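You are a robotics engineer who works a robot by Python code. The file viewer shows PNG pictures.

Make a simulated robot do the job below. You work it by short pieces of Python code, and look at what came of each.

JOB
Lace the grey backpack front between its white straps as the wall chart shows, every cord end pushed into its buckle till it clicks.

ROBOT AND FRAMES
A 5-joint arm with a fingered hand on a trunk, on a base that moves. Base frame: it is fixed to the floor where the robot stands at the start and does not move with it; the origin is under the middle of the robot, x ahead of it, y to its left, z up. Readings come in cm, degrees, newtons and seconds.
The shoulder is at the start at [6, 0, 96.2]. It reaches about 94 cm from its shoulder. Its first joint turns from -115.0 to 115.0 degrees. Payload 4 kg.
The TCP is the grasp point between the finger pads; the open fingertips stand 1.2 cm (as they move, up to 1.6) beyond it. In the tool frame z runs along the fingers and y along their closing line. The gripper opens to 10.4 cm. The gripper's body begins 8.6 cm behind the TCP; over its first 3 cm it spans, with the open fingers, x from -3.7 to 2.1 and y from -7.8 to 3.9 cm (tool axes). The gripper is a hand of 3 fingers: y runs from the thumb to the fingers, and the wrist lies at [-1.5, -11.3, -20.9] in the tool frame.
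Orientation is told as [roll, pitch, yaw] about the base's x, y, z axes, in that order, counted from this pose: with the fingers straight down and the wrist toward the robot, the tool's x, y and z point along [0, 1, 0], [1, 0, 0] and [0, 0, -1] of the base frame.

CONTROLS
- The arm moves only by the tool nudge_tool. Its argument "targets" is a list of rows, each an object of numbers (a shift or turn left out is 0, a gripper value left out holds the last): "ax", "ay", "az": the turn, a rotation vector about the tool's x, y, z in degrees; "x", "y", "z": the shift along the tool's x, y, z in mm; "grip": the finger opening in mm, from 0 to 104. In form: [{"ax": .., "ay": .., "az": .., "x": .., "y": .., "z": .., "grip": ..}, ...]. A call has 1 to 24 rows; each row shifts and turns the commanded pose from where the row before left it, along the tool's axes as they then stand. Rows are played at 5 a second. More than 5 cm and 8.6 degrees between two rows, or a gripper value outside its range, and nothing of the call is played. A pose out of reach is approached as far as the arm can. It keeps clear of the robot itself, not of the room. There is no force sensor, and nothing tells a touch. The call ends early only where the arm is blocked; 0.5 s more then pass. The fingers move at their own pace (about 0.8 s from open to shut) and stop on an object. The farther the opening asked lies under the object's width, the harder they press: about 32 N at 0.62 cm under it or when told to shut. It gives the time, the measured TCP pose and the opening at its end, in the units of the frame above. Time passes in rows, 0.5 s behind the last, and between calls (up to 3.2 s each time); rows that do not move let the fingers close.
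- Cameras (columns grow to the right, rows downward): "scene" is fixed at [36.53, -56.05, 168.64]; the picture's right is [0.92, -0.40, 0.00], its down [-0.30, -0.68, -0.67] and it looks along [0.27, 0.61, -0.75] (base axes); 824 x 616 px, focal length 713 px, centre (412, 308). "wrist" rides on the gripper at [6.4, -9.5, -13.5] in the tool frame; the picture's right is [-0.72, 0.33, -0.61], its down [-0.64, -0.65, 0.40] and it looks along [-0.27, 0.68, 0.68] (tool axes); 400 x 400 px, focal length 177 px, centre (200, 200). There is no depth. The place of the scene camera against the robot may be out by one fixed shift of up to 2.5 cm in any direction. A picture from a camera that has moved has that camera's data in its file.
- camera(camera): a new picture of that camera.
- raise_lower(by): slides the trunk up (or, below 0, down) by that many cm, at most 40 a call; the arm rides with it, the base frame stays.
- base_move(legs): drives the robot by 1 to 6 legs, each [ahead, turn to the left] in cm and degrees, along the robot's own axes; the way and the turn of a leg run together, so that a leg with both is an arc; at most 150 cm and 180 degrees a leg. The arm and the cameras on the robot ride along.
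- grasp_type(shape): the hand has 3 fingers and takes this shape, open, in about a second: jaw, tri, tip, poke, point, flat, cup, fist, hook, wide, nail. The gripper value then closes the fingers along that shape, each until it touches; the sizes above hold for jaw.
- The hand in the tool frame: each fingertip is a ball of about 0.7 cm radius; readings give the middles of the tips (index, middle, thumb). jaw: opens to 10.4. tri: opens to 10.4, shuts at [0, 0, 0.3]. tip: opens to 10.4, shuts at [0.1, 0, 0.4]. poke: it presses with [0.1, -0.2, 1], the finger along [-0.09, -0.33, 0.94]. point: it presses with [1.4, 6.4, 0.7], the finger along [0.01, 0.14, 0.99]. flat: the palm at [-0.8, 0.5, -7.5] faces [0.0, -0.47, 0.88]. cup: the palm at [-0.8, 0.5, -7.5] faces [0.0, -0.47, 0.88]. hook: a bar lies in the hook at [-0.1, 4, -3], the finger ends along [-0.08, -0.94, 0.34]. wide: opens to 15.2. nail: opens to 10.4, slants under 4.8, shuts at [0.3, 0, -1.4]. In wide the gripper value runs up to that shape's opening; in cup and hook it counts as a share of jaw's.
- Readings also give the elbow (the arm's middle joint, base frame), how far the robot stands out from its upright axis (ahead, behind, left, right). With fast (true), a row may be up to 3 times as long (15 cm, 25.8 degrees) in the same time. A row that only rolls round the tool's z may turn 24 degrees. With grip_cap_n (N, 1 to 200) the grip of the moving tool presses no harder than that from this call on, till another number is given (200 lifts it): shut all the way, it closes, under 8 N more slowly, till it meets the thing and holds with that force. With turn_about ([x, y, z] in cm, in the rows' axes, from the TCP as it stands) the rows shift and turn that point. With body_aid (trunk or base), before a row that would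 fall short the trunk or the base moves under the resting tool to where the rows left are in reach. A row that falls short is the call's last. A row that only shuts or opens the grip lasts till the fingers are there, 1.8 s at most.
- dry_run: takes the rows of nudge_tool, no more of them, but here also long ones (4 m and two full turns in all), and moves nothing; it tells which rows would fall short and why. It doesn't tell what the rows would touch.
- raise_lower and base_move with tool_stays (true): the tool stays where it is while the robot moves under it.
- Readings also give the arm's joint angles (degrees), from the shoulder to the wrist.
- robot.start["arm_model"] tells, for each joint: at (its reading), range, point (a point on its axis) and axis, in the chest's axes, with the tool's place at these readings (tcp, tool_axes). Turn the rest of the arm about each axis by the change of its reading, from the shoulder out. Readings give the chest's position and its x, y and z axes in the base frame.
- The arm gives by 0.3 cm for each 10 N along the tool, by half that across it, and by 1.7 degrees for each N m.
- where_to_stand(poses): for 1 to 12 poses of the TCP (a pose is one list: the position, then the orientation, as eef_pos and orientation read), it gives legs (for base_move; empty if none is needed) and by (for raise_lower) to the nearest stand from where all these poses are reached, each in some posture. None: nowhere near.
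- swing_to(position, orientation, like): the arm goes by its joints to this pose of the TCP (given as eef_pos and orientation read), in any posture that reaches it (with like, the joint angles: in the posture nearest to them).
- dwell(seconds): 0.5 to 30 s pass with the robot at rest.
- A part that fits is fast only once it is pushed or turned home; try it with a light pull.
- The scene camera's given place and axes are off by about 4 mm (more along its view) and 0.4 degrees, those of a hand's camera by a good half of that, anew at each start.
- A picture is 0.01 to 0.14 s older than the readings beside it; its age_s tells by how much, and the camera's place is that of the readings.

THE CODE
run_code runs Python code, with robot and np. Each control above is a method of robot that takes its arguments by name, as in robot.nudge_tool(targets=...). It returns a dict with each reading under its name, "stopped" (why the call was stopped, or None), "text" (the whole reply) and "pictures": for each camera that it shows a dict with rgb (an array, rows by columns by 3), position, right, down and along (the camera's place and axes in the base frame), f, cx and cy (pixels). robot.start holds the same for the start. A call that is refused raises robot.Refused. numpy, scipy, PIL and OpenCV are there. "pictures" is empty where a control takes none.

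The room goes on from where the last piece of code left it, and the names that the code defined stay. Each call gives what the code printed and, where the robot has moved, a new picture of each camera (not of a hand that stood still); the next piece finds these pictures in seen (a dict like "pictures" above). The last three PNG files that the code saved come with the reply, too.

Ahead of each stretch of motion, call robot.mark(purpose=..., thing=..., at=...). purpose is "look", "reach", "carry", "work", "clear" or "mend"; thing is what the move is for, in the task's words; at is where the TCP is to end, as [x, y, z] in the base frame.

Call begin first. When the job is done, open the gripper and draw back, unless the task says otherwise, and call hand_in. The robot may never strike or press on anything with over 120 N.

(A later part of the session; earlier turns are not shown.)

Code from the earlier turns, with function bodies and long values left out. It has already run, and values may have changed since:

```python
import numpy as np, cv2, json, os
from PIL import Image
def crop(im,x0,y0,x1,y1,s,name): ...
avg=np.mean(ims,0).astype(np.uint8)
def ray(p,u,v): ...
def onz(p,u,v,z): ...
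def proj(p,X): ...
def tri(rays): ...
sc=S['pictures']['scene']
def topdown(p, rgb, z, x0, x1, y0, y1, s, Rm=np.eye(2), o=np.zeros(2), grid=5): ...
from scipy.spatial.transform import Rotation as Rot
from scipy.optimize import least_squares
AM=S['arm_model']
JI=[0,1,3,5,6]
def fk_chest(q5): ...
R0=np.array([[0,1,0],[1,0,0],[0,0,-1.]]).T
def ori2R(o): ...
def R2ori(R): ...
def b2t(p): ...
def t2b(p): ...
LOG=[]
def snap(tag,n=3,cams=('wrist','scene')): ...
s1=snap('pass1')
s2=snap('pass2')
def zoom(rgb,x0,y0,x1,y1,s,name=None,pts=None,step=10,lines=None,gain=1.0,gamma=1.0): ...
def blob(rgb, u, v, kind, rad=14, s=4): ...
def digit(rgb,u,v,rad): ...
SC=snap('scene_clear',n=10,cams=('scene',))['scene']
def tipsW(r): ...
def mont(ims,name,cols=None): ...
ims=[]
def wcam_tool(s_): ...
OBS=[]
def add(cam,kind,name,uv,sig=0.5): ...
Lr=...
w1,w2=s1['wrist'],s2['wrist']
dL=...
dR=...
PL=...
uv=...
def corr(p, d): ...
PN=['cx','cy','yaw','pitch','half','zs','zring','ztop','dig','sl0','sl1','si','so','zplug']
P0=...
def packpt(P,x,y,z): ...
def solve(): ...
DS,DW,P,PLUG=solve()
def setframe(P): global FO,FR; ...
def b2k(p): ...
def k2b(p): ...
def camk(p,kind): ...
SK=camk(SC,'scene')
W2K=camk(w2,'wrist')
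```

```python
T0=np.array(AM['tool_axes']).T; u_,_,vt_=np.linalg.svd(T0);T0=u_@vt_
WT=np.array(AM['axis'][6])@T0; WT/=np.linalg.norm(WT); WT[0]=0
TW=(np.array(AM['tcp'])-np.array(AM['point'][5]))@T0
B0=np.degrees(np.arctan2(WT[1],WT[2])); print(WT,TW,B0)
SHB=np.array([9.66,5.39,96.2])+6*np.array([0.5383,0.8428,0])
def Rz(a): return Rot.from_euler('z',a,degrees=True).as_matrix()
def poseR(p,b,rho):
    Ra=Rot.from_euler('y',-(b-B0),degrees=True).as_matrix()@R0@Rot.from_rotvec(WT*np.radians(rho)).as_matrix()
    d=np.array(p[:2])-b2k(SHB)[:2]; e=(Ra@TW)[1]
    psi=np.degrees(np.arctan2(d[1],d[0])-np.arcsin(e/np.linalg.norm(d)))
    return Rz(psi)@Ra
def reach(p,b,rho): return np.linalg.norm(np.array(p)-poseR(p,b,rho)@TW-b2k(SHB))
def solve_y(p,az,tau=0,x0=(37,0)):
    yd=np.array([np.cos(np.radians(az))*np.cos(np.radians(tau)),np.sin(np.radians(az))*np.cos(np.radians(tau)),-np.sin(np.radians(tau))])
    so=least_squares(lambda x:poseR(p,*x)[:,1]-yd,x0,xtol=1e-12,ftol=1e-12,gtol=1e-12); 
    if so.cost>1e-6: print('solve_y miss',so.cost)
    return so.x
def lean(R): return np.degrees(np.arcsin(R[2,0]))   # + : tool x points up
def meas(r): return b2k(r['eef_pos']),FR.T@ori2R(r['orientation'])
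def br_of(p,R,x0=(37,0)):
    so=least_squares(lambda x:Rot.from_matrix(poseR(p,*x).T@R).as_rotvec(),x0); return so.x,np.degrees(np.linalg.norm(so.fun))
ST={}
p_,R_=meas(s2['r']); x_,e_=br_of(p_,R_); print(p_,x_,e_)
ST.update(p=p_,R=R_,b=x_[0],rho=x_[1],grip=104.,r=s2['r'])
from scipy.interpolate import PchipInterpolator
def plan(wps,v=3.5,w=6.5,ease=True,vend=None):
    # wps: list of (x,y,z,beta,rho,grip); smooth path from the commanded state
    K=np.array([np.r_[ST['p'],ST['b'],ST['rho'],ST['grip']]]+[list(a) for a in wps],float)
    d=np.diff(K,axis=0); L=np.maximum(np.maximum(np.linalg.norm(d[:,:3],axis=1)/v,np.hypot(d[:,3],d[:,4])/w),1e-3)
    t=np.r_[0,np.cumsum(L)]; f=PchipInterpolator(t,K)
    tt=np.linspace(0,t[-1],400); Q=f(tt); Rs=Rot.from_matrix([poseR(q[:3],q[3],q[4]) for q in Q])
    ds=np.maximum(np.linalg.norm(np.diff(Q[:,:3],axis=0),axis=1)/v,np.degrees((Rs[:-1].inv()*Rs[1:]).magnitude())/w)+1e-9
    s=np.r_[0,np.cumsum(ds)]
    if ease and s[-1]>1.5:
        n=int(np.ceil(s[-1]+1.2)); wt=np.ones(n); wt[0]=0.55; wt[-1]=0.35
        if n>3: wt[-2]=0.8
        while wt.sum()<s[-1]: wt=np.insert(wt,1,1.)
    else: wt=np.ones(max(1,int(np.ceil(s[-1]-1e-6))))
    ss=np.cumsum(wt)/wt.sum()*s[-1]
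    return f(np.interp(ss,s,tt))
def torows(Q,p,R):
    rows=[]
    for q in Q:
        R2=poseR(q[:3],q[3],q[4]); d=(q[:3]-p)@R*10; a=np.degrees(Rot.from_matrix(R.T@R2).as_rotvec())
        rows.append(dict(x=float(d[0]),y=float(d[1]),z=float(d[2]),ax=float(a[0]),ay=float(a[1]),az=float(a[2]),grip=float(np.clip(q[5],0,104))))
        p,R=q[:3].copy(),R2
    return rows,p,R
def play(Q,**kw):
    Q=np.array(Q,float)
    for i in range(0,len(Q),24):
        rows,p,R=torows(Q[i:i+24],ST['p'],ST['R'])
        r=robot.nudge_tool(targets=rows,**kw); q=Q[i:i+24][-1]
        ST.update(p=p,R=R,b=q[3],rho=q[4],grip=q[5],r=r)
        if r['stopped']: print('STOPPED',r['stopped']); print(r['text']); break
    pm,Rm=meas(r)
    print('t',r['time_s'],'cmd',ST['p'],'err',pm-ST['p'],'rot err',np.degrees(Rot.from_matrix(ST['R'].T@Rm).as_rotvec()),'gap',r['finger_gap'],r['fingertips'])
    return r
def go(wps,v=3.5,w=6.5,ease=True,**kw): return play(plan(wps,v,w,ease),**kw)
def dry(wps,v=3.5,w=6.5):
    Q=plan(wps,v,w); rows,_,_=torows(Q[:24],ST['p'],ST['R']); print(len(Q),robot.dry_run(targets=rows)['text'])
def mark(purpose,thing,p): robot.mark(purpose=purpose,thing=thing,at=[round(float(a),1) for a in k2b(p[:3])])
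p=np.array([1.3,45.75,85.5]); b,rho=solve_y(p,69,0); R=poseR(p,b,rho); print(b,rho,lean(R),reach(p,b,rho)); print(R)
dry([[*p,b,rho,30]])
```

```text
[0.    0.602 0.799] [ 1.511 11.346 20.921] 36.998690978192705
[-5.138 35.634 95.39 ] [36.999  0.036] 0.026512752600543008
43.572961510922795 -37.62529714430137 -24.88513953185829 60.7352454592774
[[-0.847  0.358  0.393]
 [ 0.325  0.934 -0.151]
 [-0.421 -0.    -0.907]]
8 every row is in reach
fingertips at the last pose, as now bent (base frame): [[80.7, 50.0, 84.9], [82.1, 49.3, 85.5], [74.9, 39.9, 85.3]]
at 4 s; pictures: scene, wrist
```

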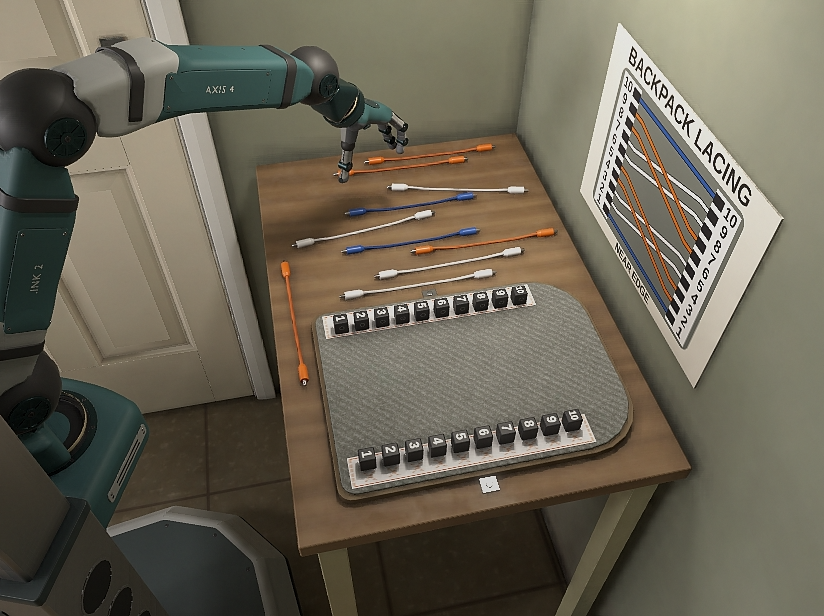

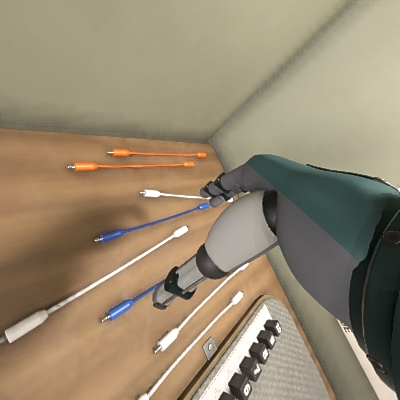

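```python
mark('reach','white cord',[1.3,45.75,81.3])
p=np.array([1.3,45.75,84.0]); b,rho=solve_y(p,69,0)
r=go([[0.6,44.6,88,b-1,rho*0.85,34],[*p,b,rho,30]])
print(r['text'])
def look(tag,n=3):
    s_=snap(tag,n); s_['r']=ST['r']; s_['W']=camk(s_['wrist'],'wrist'); s_['S']=camk(s_['scene'],'scene'); s_['cmd']=(ST['p'].copy(),ST['R'].copy()); return s_
def tipsK(r): return b2k(tipsW(r))
s3=look('overW4')
T=tipsK(r); print(T)
c=proj(s3['S'],T.mean(0))
mont([zoom(s3['wrist']['rgb'],120,170,240,290,7,pts=list(proj(s3['W'],np.r_[T,[[1.59,45.7,80.78]]]))),zoom(s3['scene']['rgb'],c[0]-42,c[1]-42,c[0]+42,c[1]+42,10,pts=list(proj(s3['S'],T)))],'c1.png')
print(wcam_tool(s3))
```

```text
t 6.2 cmd [ 1.3  45.75 84.  ] err [-0.024 -0.097  0.03 ] rot err [ 0.07  -0.015 -0.086] gap 2.9 [[0.6, 2.05, 0.36], [-1.11, 2.09, 0.29], [0.03, -1.9, 0.2]]
time_s: 6.2
eef_pos: [77.89, 44.83, 84.03]
orientation: [-24.9, 0.1, 57.9]
finger_gap: 2.9
shape: jaw
fingertips: [[0.6, 2.05, 0.36], [-1.11, 2.09, 0.29], [0.03, -1.9, 0.2]]
joint angles: [28.8, 46.3, 0.0, 71.8, 0.0, 18.3, -37.8]
elbow: [36.84, 23.32, 116.97]
joints allow a turn about the tool's z of: [0.0, 0.0]
trunk travel left (down, up): [-47.5, 51.5]
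robot x, y, heading: [9.27, 5.32, 57.5]
stands out: [76.1, 28.6, 32.6, 38.5]
chest position: [9.76, 5.39, 96.25]
chest axes: [[0.5385, 0.8426, 0.0001], [-0.8426, 0.5385, -0.0001], [-0.0001, 0.0, 1.0]]
[[ 1.642 47.707 83.447]
 [ 3.078 47.201 84.231]
 [ 0.65  43.858 83.839]]
(array([  6.35 ,  -9.339, -13.392]), array([[-0.719,  0.326, -0.614],
       [-0.641, -0.653,  0.404],
       [-0.269,  0.684,  0.678]]))
at 6 s; pictures: scene, wrist, c1.png
```

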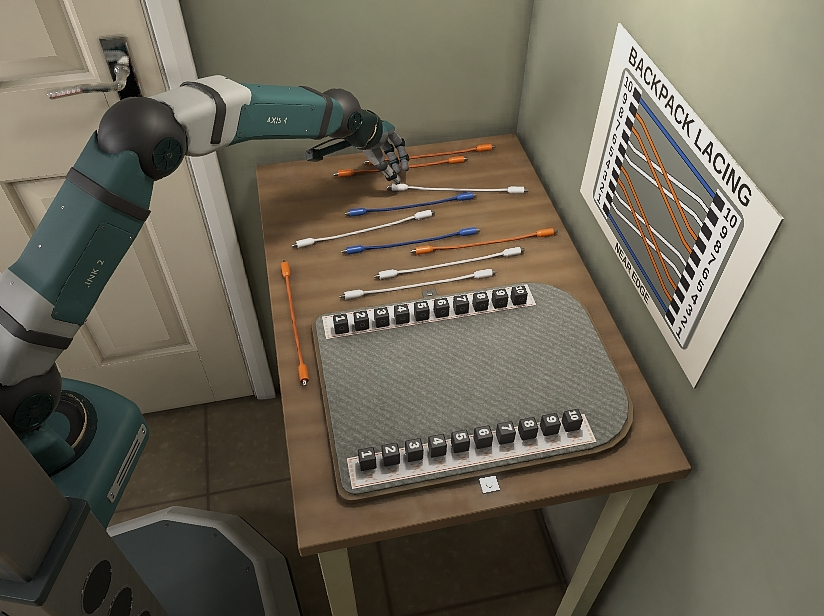

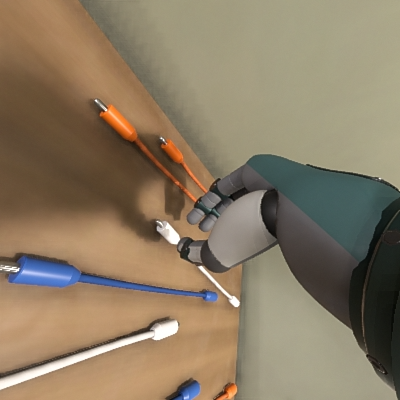

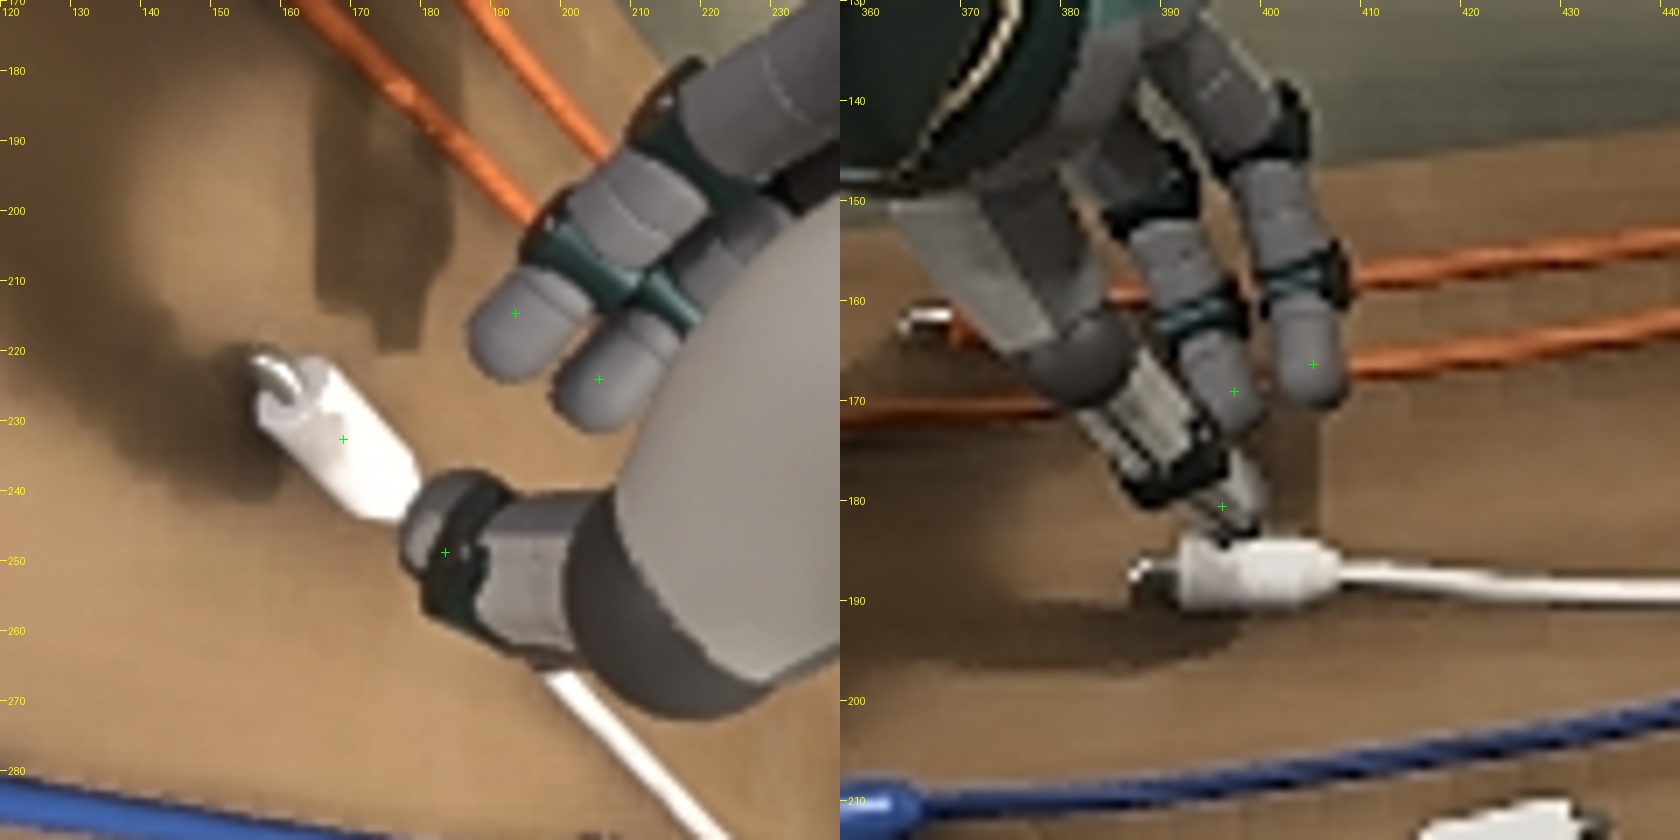

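```python
ZT=80.13
TIP3=np.array([[0.6,2.05,0.36],[-1.11,2.09,0.29],[0.03,-1.9,0.2]])
p=np.array([1.35,45.8,81.4]); b,rho=solve_y(p,69,-3); R=poseR(p,b,rho)
p[2]=ZT+0.72-(TIP3@R.T)[:,2].min(); print(p,b,rho,lean(R),p+TIP3@R.T)
r=go([[*p,b,rho,28]],v=1.5)
def grip(g,cap=None,wait=0):
    q=np.r_[ST['p'],ST['b'],ST['rho'],g]
    return play([q]*(1+wait),**({'grip_cap_n':cap} if cap else {}))
def show(s_,extra=None,name='c1.png',half=60,sh=42,**kw):
    T=tipsK(s_['r']); X=T if extra is None else np.r_[T,np.array(extra,float).reshape(-1,3)]
    cols=[(0,255,0)]*3+[(255,0,0)]*(len(X)-3)
    c=proj(s_['S'],T.mean(0))
    a=zoom(s_['wrist']['rgb'],192-half,232-half,192+half,232+half,840//(2*half),pts=[(*u,k) for u,k in zip(proj(s_['W'],X),cols)],**kw)
    b=zoom(s_['scene']['rgb'],round(c[0])-sh,round(c[1])-sh,round(c[0])+sh,round(c[1])+sh,840//(2*sh),pts=[(*u,k) for u,k in zip(proj(s_['S'],X),cols)],**kw)
    mont([a,b],name)
s4=look('atW4'); show(s4,name='c1.png')
r=grip(0,cap=12)
s5=look('shutW4'); show(s5,name='c2.png'); print(tipsK(r))
```

```text
[ 1.35  45.8   81.332] 46.98381402286557 -37.562333469100835 -26.47027284205601 [[ 1.743 47.875 80.85 ]
 [ 3.142 47.335 81.677]
 [ 0.732 44.016 81.04 ]]
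t 7.4 cmd [ 1.35  45.8   81.332] err [ 0.101 -0.001 -0.002] rot err [0.112 0.107 0.001] gap 2.92 [[0.61, 2.11, 0.42], [-1.08, 2.15, 0.39], [0.07, -2.19, 0.31]]
t 8.1 cmd [ 1.35  45.8   81.332] err [-0.089  0.033  0.108] rot err [0.067 0.002 0.135] gap 1.65 [[0.51, 1.71, 0.36], [-1.11, 1.28, 0.34], [0.01, -1.62, 0.39]]
[[ 1.611 47.559 80.981]
 [ 2.786 46.603 81.698]
 [ 0.838 44.282 81.002]]
at 8 s; pictures: scene, wrist, c1.png, c2.png
```

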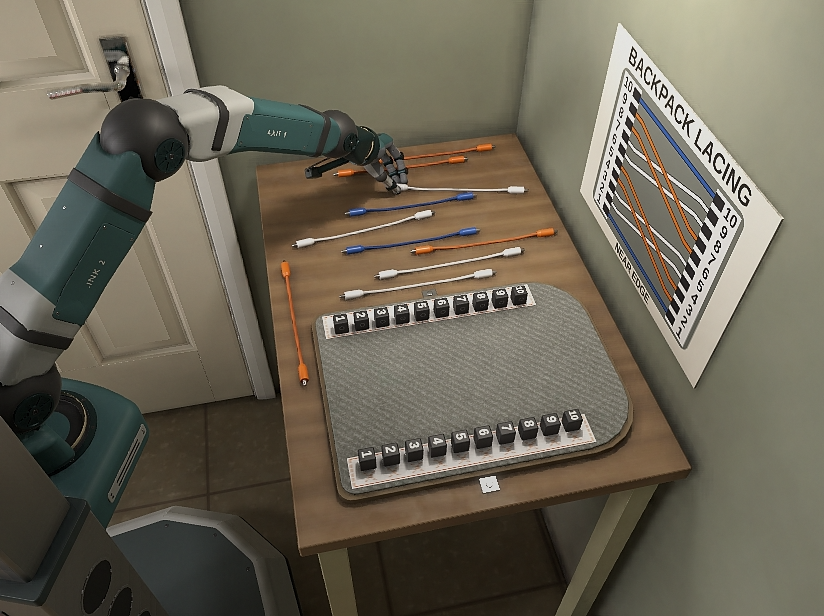

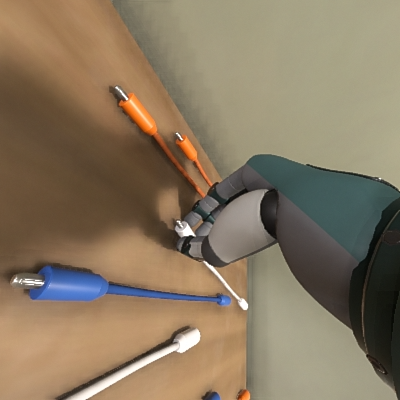

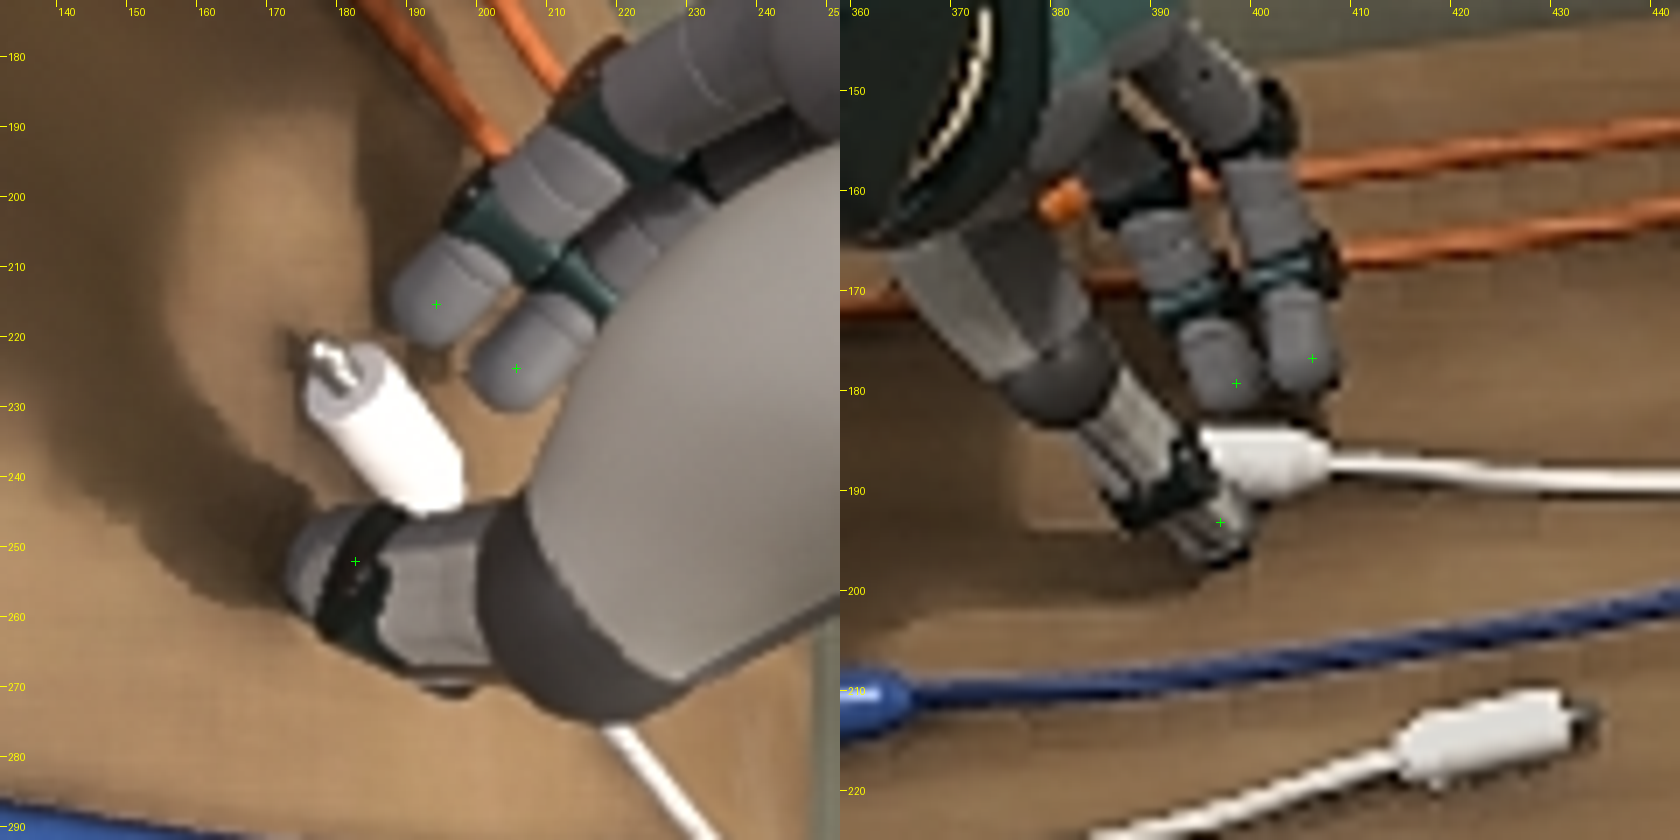

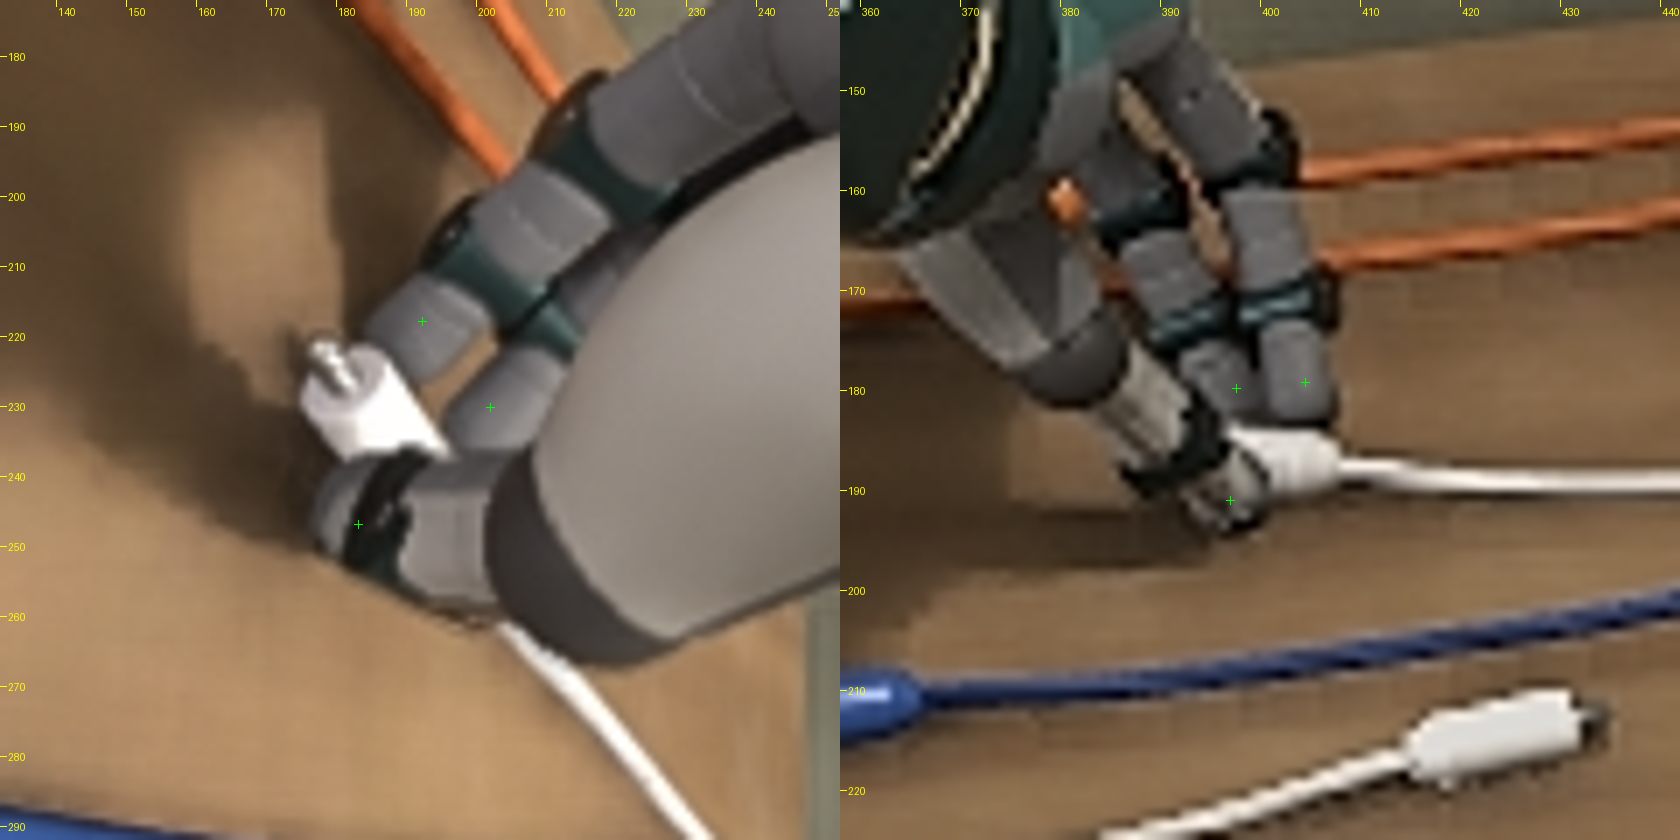

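```python
mark('carry','white cord',[-11.3,7.5,83])
b,rho=ST['b'],ST['rho']
r=go([[1.4,45.8,83,b,rho,0],[4,43,97,b,rho,0]],v=2.5)
s6=look('lift'); show(s6,name='c1.png'); zoom(s6['scene']['rgb'],330,80,570,260,5,'c2.png')
```

```text
t 10.5 cmd [ 4. 43. 97.] err [ 0.018 -0.038 -0.01 ] rot err [-0.012 -0.179 -0.248] gap 0.01 [[0.73, 0.29, 0.37], [-1.05, 0.1, 0.34], [-0.07, -0.48, 0.24]]
at 11 s; pictures: scene, wrist, c1.png, c2.png
```

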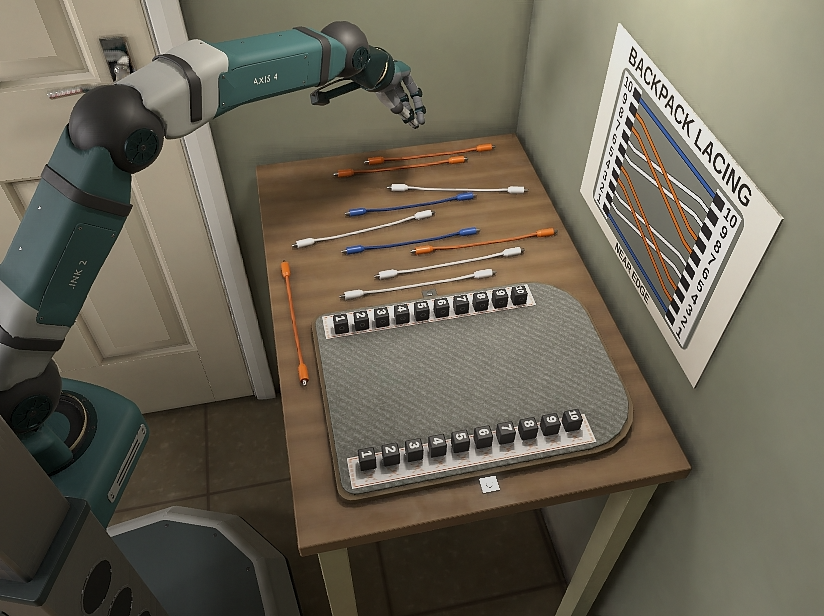

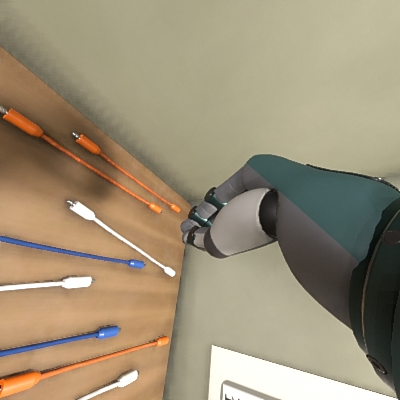

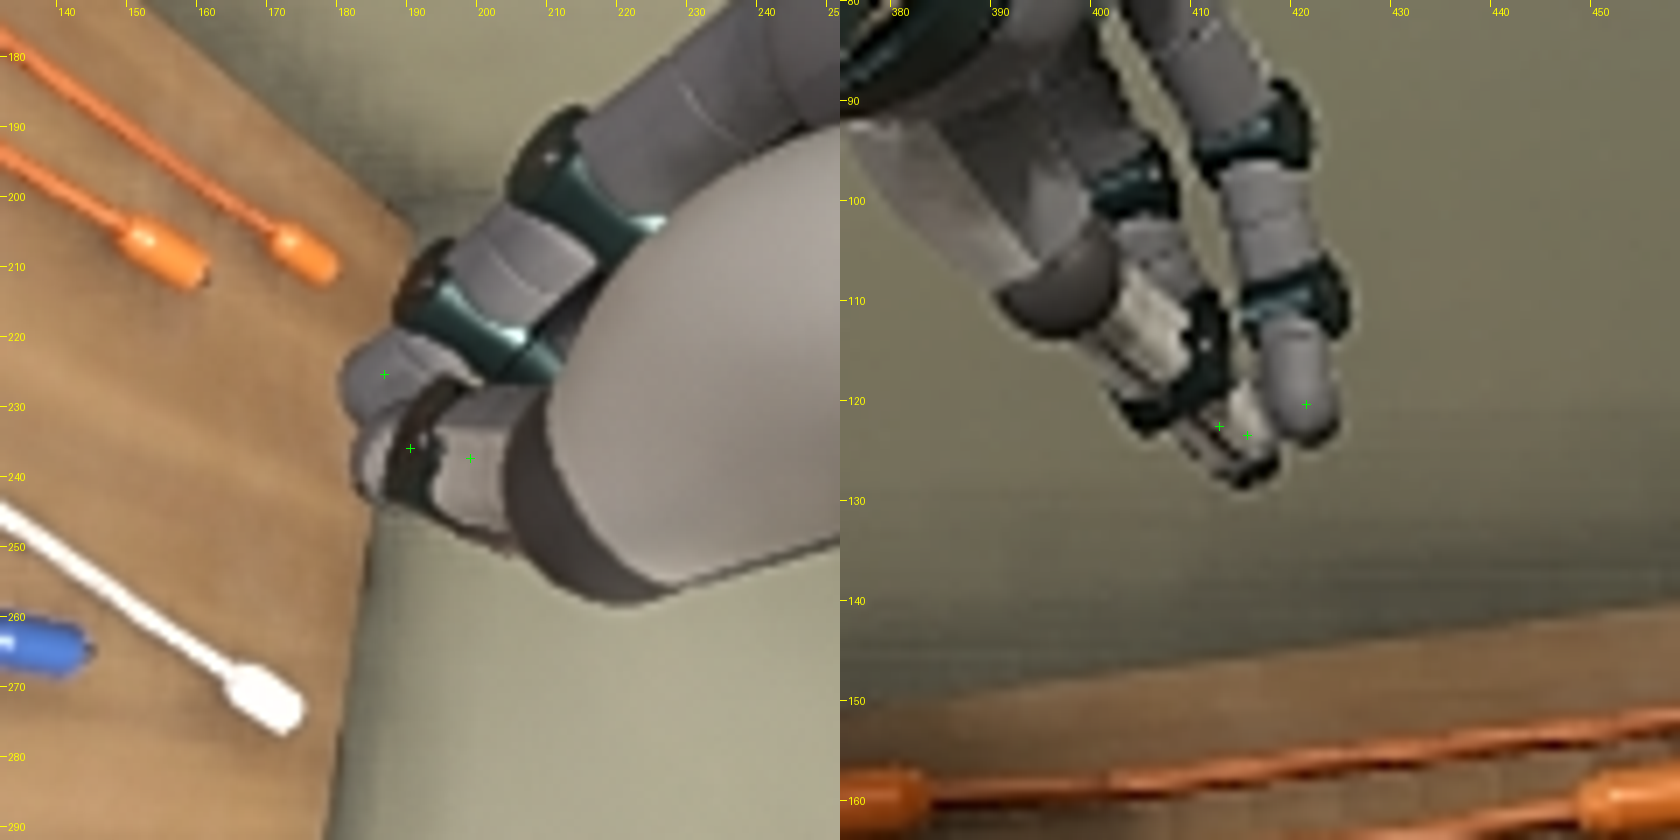

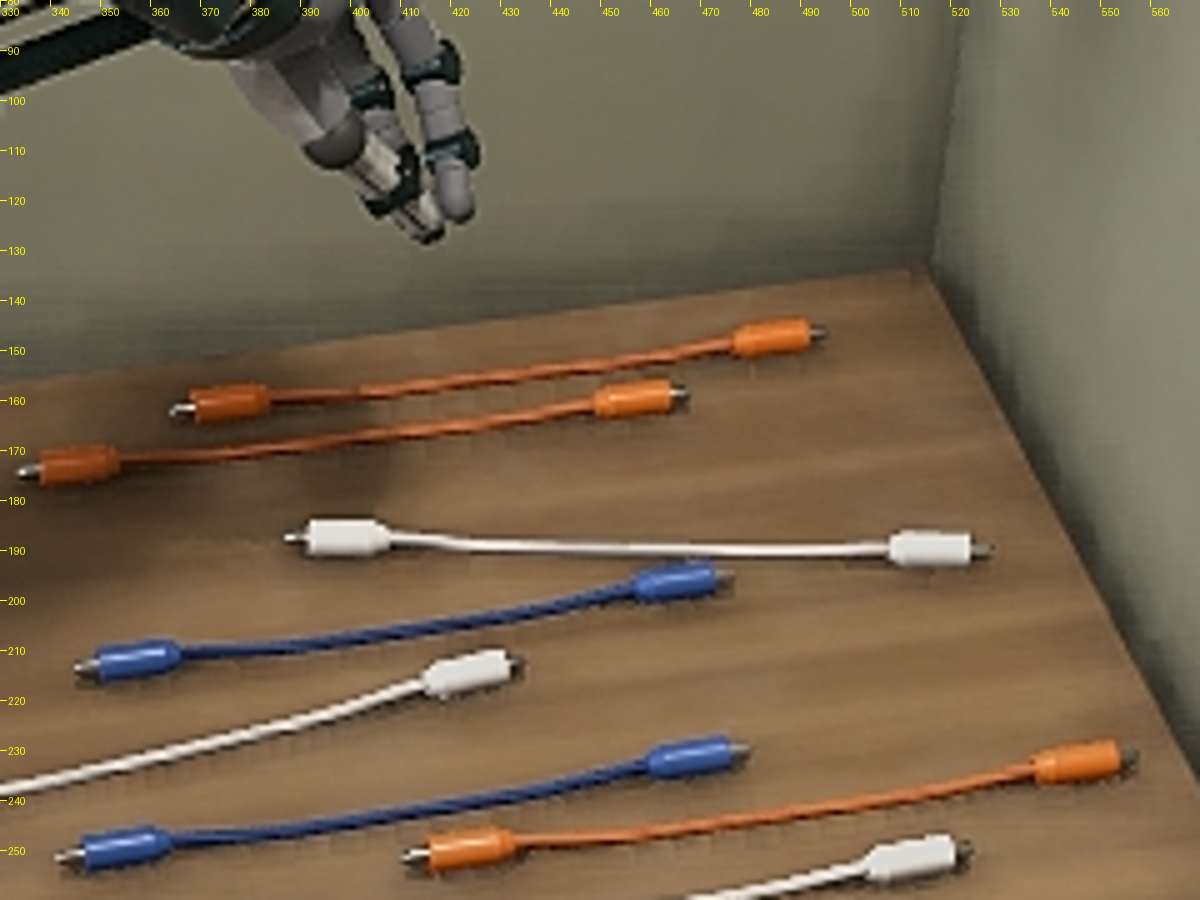

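```python
from scipy.ndimage import map_coordinates
from scipy.spatial import ConvexHull
DIM=dict(rb=0.65,Lb=2.5,Lt=0.6,rt=0.42,Lp=0.95,rp=0.25)
def axis(az,el):
    a,e=np.radians([az,el]); return np.array([np.cos(a)*np.cos(e),np.sin(a)*np.cos(e),np.sin(e)])
def circ(c,a,r,n=24):
    u=np.cross(a,[0.01,0.02,1.]);u/=np.linalg.norm(u);v=np.cross(a,u);t=np.linspace(0,2*np.pi,n,endpoint=False)[:,None]
    return c+r*(np.cos(t)*u+np.sin(t)*v)
def plugpts(x,D=None):
    # x: front face centre (3), azimuth, elevation of the pin direction
    D=D or DIM; a=axis(x[3],x[4]); f=np.array(x[:3])
    return np.r_[circ(f,a,D['rb']),circ(f-a*D['Lb'],a,D['rb']),circ(f-a*(D['Lb']+D['Lt']),a,D['rt'])]
def pinpts(x,D=None):
    D=D or DIM; a=axis(x[3],x[4]); f=np.array(x[:3])
    return np.r_[circ(f,a,D['rp']),circ(f+a*(D['Lp']-0.15),a,D['rp']),circ(f+a*D['Lp'],a,D['rp']*0.5)]
def outline(cam,X):
    uv=proj(cam,X); h=ConvexHull(uv).vertices; return uv[np.r_[h,h[0]]]
def feat(rgb,kind):
    a=rgb.astype(np.float32);R_,G_,B_=a[...,0],a[...,1],a[...,2]
    if kind=='w': return B_
    if kind=='b': return (B_-R_)
    if kind=='o': return (R_-1.15*G_-0.2*B_)
def edges(cam,x,kind,rng=3.,D=None,minc=12):
    F=feat(cam['rgb'],kind); X=plugpts(x,D); uv=proj(cam,X); h=ConvexHull(uv).vertices; out=[]
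    for i,j in zip(h,np.roll(h,-1)):
        e=uv[j]-uv[i];L=np.linalg.norm(e); n=np.array([e[1],-e[0]])/L
        if i>=48 and j>=48: continue
        k=max(1,int(round(L/1.0)))
        for t in (np.arange(k)+.5)/k:
            c=uv[i]+t*e; ss=np.arange(-rng,rng+.01,0.125); pp=c+ss[:,None]*n
            if pp.min()<2 or pp[:,0].max()>F.shape[1]-2 or pp[:,1].max()>F.shape[0]-2: continue
            f=map_coordinates(F,[pp[:,1]-.5,pp[:,0]-.5],order=1); g=f[:-8]-f[8:]; m=np.argmax(g)
            if g[m]<minc or m==0 or m==len(g)-1: continue
            w=np.clip(g-0.6*g[m],0,None)*(np.abs(np.arange(len(g))-m)<8); s_=(w*(ss[:-8]+.5)).sum()/w.sum()
            out.append((i,j,t,*(c+s_*n),*n,np.sqrt(min(1,L/k))))
    return np.array(out)
def eres(cam,x,E,D=None):
    if len(E)==0: return np.zeros(0)
    X=plugpts(x,D); i,j=E[:,0].astype(int),E[:,1].astype(int); t=E[:,2:3]
    uv=proj(cam,X); return (((uv[i]*(1-t)+uv[j]*t)-E[:,3:5])*E[:,5:7]).sum(1)*E[:,7]
def fitplug(cams,x0,kind,sig=(1,1,1,15,10),rngs=(4,3,2,1.5),verbose=True):
    x0=np.array(x0,float);x=x0.copy()
    for rng in rngs:
        Es=[edges(c,x,kind,rng*(1 if c['f']<300 else 0.7)+0.3) for c in cams]
        so=least_squares(lambda y:np.r_[np.concatenate([eres(c,y,E) for c,E in zip(cams,Es)])/0.4,(y-x0)/np.array(sig)],x,loss='cauchy'); x=so.x
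    if verbose: print('plug',x,'n',[len(E) for E in Es],'med',[round(float(np.median(np.abs(eres(c,x,E)))),2) if len(E) else None for c,E in zip(cams,Es)])
    return x
def drawplug(cam,x,half=30,s=10,**kw):
    c=proj(cam,np.array(x[:3])-axis(x[3],x[4])*1.0).round()
    return zoom(cam['rgb'],c[0]-half,c[1]-half,c[0]+half,c[1]+half,s,lines=[(outline(cam,plugpts(x)),(255,0,0)),(outline(cam,pinpts(x)),(0,255,0))],**kw)
s2['W']=camk(s2['wrist'],'wrist'); s2['S']=SK
SK0=camk(dict(sc,rgb=avg),'scene')
cams=[s2['W'],s3['W'],s4['W'],SK0]
xW4=fitplug(cams,[0.2,46,80.78,168,0],'w')
x2=fitplug([s6['W'],s6['S']],xW4,'w')
camsB=[s2['W'],s3['W'],s4['W'],SK0]
xB2=fitplug(camsB,[-8.9,40.2,80.78,180,0],'b')
xO3=fitplug(camsB+[s6['W']],[-8.9,51.9,80.78,178,0],'o')
xO4=fitplug(camsB+[s6['W']],[-2.5,54.7,80.78,178,0],'o')
mont([drawplug(c,xW4,20,10) for c in cams]+[drawplug(c,xB2,50,4) for c in cams]+[drawplug(c,xO3,33,6) for c in cams],'c1.png',4)
```

```text
plug [  0.252  46.055  80.619 168.729   2.761] n [44, 50, 59, 34] med [0.11, 0.31, 0.15, 0.15]
plug [  0.186  45.691  80.866 166.435  -2.245] n [59, 42] med [0.16, 0.13]
plug [ -8.743  40.146  80.199 180.667  -2.233] n [28, 123, 157, 6] med [0.74, 0.4, 0.21, 0.24]
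plug [ -9.167  52.217  80.576 172.762  -5.572] n [56, 88, 83, 42, 57] med [0.29, 0.22, 0.12, 0.16, 0.5]
plug [ -2.79   54.475  80.914 184.04    3.436] n [39, 58, 54, 29, 56] med [0.24, 0.4, 0.25, 0.21, 0.42]
at 11 s; pictures: c1.png
```

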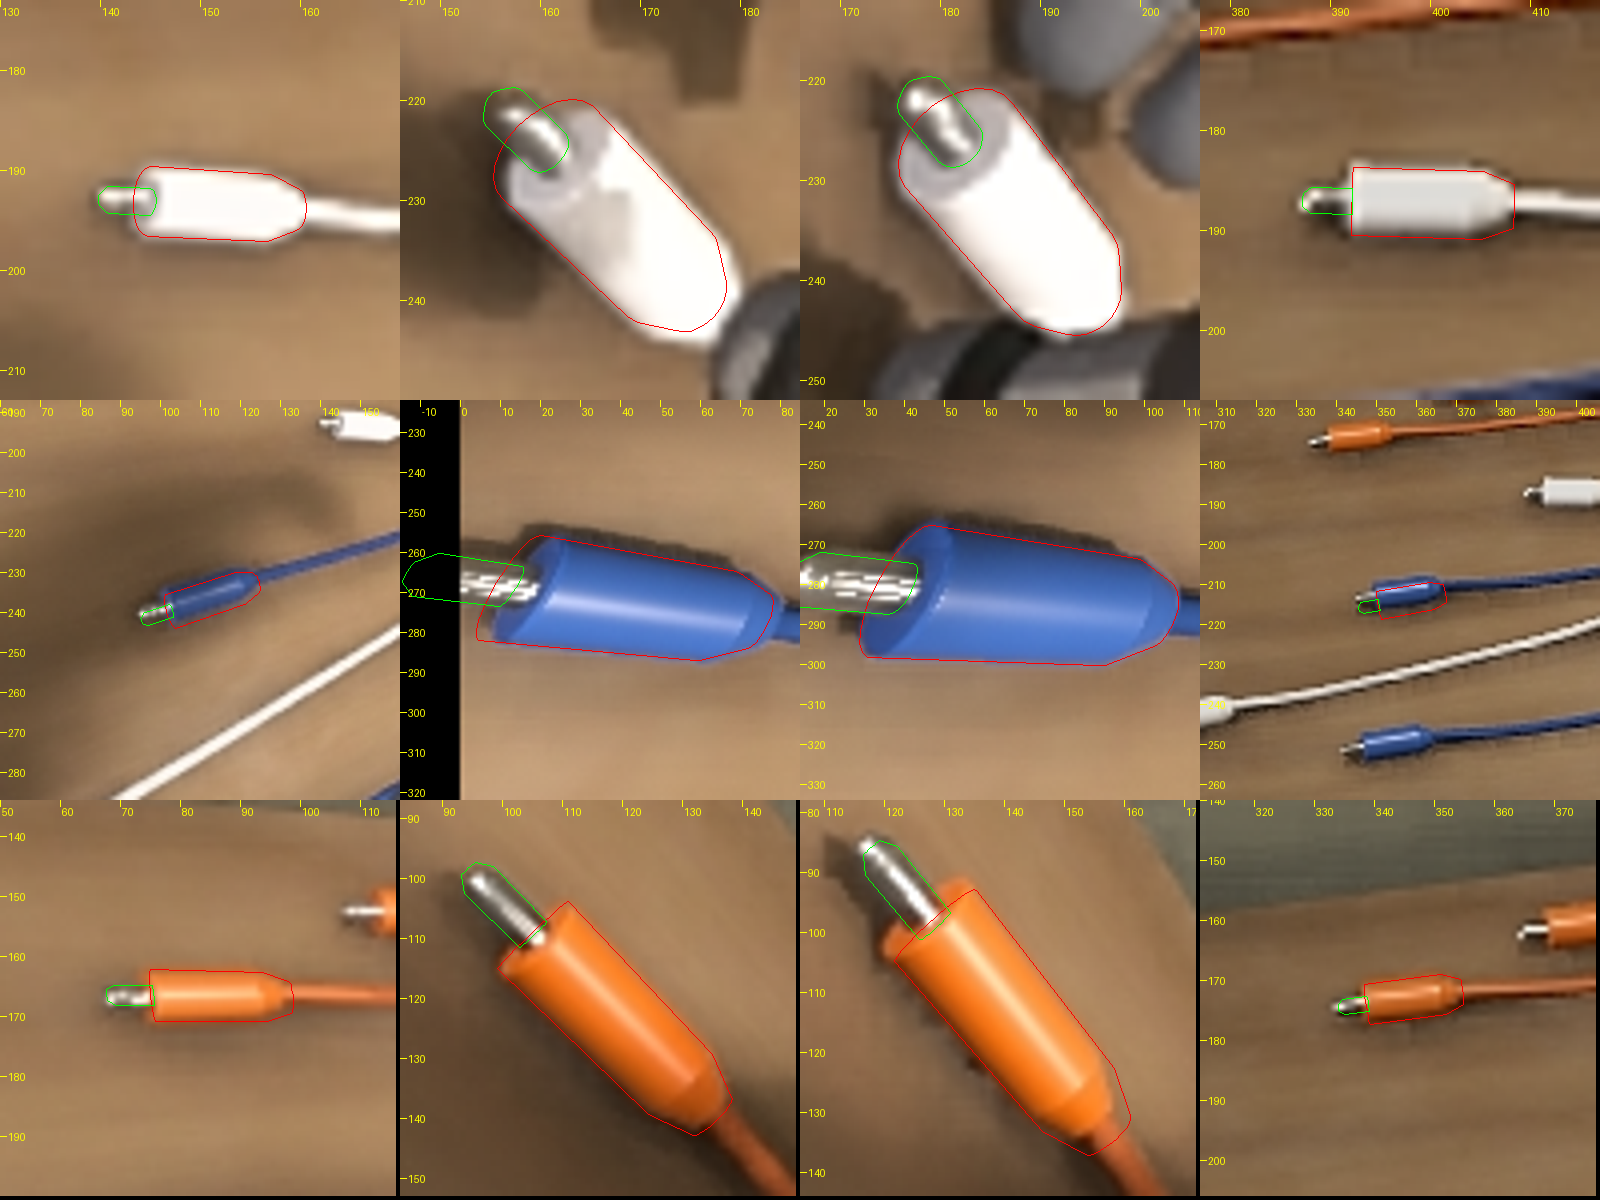

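```python
# nominal mount of the wrist camera in the tool frame, as the readings give it
ms=[wcam_tool(s_) for s_ in LOG if 'wrist' in s_ and s_['r'].get('eef_pos') is not None]
MP=np.mean([m[0] for m in ms],0); MA=np.mean([m[1] for m in ms],0); u_,_,vt_=np.linalg.svd(MA); MA=u_@vt_
print(MP,np.std([m[0] for m in ms],0))
def toolfromcam(w):
    A=np.array([w['right'],w['down'],w['along']]); u_,_,vt_=np.linalg.svd(A.T@MA); R=u_@vt_
    return np.array(w['position'])-R@MP,R
for s_ in (s3,s4,s5,s6):
    p,R=toolfromcam(s_['wrist']); pc,Rc=s_['cmd']; pm,Rm=meas(s_['r'])
    pf,Rf=fk_chest([s_['r']['joint angles'][j] for j in JI]); pf=b2k(Rz(57.45)@pf+[9.66,5.39,96.2])
    print('cam-cmd',b2k(p)-pc,np.degrees(Rot.from_matrix(Rc.T@FR.T@R).as_rotvec()),'eef-cmd',pm-pc,np.degrees(Rot.from_matrix(Rc.T@Rm).as_rotvec()),'fk-cmd',pf-pc)
```

```text
[  6.426  -9.451 -13.522] [0.077 0.066 0.081]
cam-cmd [ 0.146 -0.038 -0.035] [ 0.054 -0.107 -0.086] eef-cmd [-0.024 -0.097  0.03 ] [ 0.07  -0.015 -0.086] fk-cmd [ 0.095  0.03  -0.063]
cam-cmd [-0.082  0.012  0.023] [0.157 0.135 0.039] eef-cmd [ 0.101 -0.001 -0.002] [0.112 0.107 0.001] fk-cmd [-0.017  0.121  0.019]
cam-cmd [-0.038  0.053  0.212] [-0.141  0.028  0.025] eef-cmd [-0.089  0.033  0.108] [0.067 0.002 0.135] fk-cmd [-0.046  0.105  0.036]
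cam-cmd [ 0.018 -0.157 -0.009] [ 0.031 -0.168 -0.193] eef-cmd [ 0.018 -0.038 -0.01 ] [-0.012 -0.179 -0.248] fk-cmd [-0.107 -0.001  0.114]
at 11 s; pictures: none, as the robot has not moved
```

```python
CH=np.array([9.66,5.39,96.2]); HEAD=57.45
def toolpose(s_,usecmd=True):
    # best estimate of the tool pose in the BASE frame
    r=s_['r']; p1,R1=toolfromcam(s_['wrist']); p2,R2=np.array(r['eef_pos']),ori2R(r['orientation'])
    ps=[p1,p2];Rs=[R1,R2];w=[1,1]
    if 'cmdb' in s_:
        pf,Rf=fk_chest([r['joint angles'][j] for j in JI]); ps.append(Rz(HEAD)@pf+CH); Rs.append(Rz(HEAD)@Rf); w.append(0.8)
        if usecmd and np.linalg.norm(s_['cmdb'][0]-np.mean(ps,0))<0.2: ps.append(s_['cmdb'][0]);Rs.append(s_['cmdb'][1]);w.append(1.5)
    return np.average(ps,0,w),Rot.from_matrix(Rs).mean(w).as_matrix()
def wcam_b(s_):
    p,R=s_['tp']; A=MA@R.T
    return dict(s_['wrist'],position=p+R@MP,right=A[0],down=A[1],along=A[2])
for s_ in (s3,s4,s5,s6): s_['cmdb']=(k2b(s_['cmd'][0]),FR@s_['cmd'][1])
for s_ in (s1,s2,s3,s4,s5,s6): s_['tp']=toolpose(s_); s_['wb']=wcam_b(s_)
# views: name -> (camera in base frame, kind)
VIEWS={'sc':(dict(sc,rgb=avg),'scene'),'sc2':(SC,'scene'),'s1':(s1['wb'],'wrist'),'s2':(s2['wb'],'wrist'),'s3':(s3['wb'],'wrist'),'s4':(s4['wb'],'wrist'),'s6':(s6['wb'],'wrist')}
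PTS=[(('sc' if o[1]=='scene' else 's1' if o[0] is w1 else 's2'),)+o[2:] for o in OBS if o[2][0] in('ring','strap','dig')]
FIX=[o for o in OBS if o[2][0]=='fix' and o[1]=='scene']
def kb(x): return np.r_[k2b([x[0],x[1],0])[:2],x[2]+P['yaw']]
PG={ # name: kind, face x,y, az (pack frame), views
'W4n':('w',[0.25,46.05,168],['sc','s2','s3','s4']),'B2n':('b',[-8.85,40.2,180],['sc','s2','s3','s4']),'O3n':('o',[-9.1,52,178],['sc','s2','s3','s4','s6']),
'O4n':('o',[-2.6,54.7,179],['sc','s2','s3','s4','s6']),'W3f':('w',[5.8,37.2,8],['sc','s2','s3','s4','s6']),'B2f':('b',[14.6,40.4,2],['sc','s2','s3','s4','s6']),
'B1n':('b',[-10.9,30.45,180],['sc','s2']),'W3n':('w',[-19.3,33.8,186],['sc','s2']),'W2n':('w',[-6.35,23.4,181],['sc','s2']),'W1f':('w',[12.4,20.2,2],['sc','s1','s2']),
'W2f':('w',[18.8,24.3,3],['sc','s1','s6']),'O2f':('o',[26.5,27.7,3],['sc','s1','s6']),'B1f':('b',[12.7,30.9,2],['sc','s6']),'O2n':('o',[0.9,27.9,178],['sc','s6']),
'O3f':('o',[16.1,51.6,0],['sc','s2','s6']),'O4f':('o',[22.3,54.5,2],['sc','s2','s6']),'W1n':('w',[-12.9,19.9,181],['sc'])}
BA=dict(DS=DS.copy(),DW=DW.copy(),P=dict(P),dig=np.zeros(20),dim=np.array([0.62,2.5,0.55,0.42]),pl={n:kb(v[1]) for n,v in PG.items()},vn={})
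def runBA(rngs=(3.5,2.5,2.0),verbose=True):
    names=list(PG); wv=[n for n,v in VIEWS.items() if v[1]=='wrist']
    def pack(B): return np.r_[B['DS'],B['DW'],[B['P'][k] for k in PN],B['dig'],B['dim'],np.concatenate([B['pl'][n] for n in names]),np.concatenate([B['vn'].get(n,np.zeros(6)) for n in wv])]
    def unpack(x):
        k=12+len(PN); k2=k+24+3*len(names)
        return dict(DS=x[:6],DW=x[6:12],P=dict(zip(PN,x[12:k])),dig=x[k:k+20],dim=x[k+20:k+24],pl={n:x[k+24+3*i:k+27+3*i] for i,n in enumerate(names)},vn={n:x[k2+6*i:k2+6*i+6] for i,n in enumerate(wv)})
    def cams(B): return {n:(corr(c,B['DS']) if k=='scene' else corr(c,B['DW']+B['vn'].get(n,np.zeros(6)))) for n,(c,k) in VIEWS.items()}
    def px(B,n): v=B['pl'][n]; return np.array([v[0],v[1],B['P']['zplug'],v[2],0])
    def dim(B): return dict(DIM,rb=B['dim'][0],Lb=B['dim'][1],Lt=B['dim'][2],rt=B['dim'][3])
    def pt(B,name):
        P=B['P']; sg=1 if name[1]=='L' else -1
        if name[0]=='ring': return packpt(P,(name[2]-5.5)*P['pitch'],sg*P['half'],P['zring'])
        if name[0]=='dig': dd=B['dig'][2*(name[2]-1):2*name[2]]; return packpt(P,(name[2]-5.5)*P['pitch']+dd[0],sg*(P['half']+P['dig'])+dd[1],P['ztop'])
        if name[0]=='strap': return packpt(P,P['sl1'] if name[2] else P['sl0'],sg*(P['so'] if name[3] else P['si']),P['zs'])
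    x=pack(BA)
    for rng in rngs:
        B=unpack(x);C=cams(B)
        Es={(n,v):edges(C[v],px(B,n),PG[n][0],rng*(0.7 if v[:2]=='sc' else 1)+.3,dim(B)) for n in names for v in PG[n][2]}
        def res(x,parts=False):
            B=unpack(x);C=cams(B);D=dim(B)
            a=np.concatenate([(proj(C[v],pt(B,nm))-[u,w])/sig for v,nm,u,w,sig in PTS]+[(proj(C['sc'],o[2][1])-[o[3],o[4]])/1.0 for o in FIX])
            e={k:eres(C[k[1]],px(B,k[0]),E,D) for k,E in Es.items()}
            b=np.concatenate([r/0.35*min(1,np.sqrt(8/max(len(r),1))) for r in e.values()])
            pr=np.r_[B['DS'][:3]/1.5,B['DS'][3:]/0.3,B['DW'][:3]/0.17,B['DW'][3:]/0.17,B['dig']/0.07,np.concatenate([B['vn'][n]/np.array([.05,.05,.05,.1,.1,.1]) for n in wv])]
            rb=lambda r:np.sign(r)*np.sqrt(2*(np.sqrt(1+r*r)-1))
            return (a,e) if parts else np.r_[rb(a),rb(b),pr]
        so=least_squares(res,x,max_nfev=12); x=so.x
    B=unpack(x); BA.update(B); sd=unpack(np.sqrt(np.diag(np.linalg.inv(so.jac.T@so.jac))))
    print('DS',B['DS'],'DW',B['DW'],'sd',sd['DW']); print({k:(round(float(v),2),round(float(sd['P'][k]),2)) for k,v in B['P'].items()}); print('dim',B['dim'])
    for n in wv: print(n,B['vn'][n])
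    a,e=res(x,True); print('pts rms',np.sqrt((a**2).mean()),'edge med',np.median(np.abs(np.concatenate(list(e.values())))))
    return cams(B),{n:px(B,n) for n in names},dim(B)
import time;t0=time.time()
C,PX,D=runBA(); print(time.time()-t0)
DIM.update(D)
mont([drawplug(C[v],PX['W4n'],20,10) for v in ('s2','s3','s4','sc')]+[drawplug(C[v],PX['B2n'],50,4) for v in ('s2','s3','s4','sc')]+[drawplug(C[v],PX['O3n'],33,6) for v in ('s6','s3','s4','sc')],'c1.png',4)
```

```text
Traceback (most recent call last):
  File "code18", line 61, in <module>
    C,PX,D=runBA(); print(time.time()-t0)
           ~~~~~^^
  File "code18", line 55, in runBA
    B=unpack(x); BA.update(B); sd=unpack(np.sqrt(np.diag(np.linalg.inv(so.jac.T@so.jac))))
                                                         ~~~~~~~~~~~~~^^^^^^^^^^^^^^^^^
numpy.linalg.LinAlgError: Singular matrix
at 11 s; pictures: none, as the robot has not moved
```

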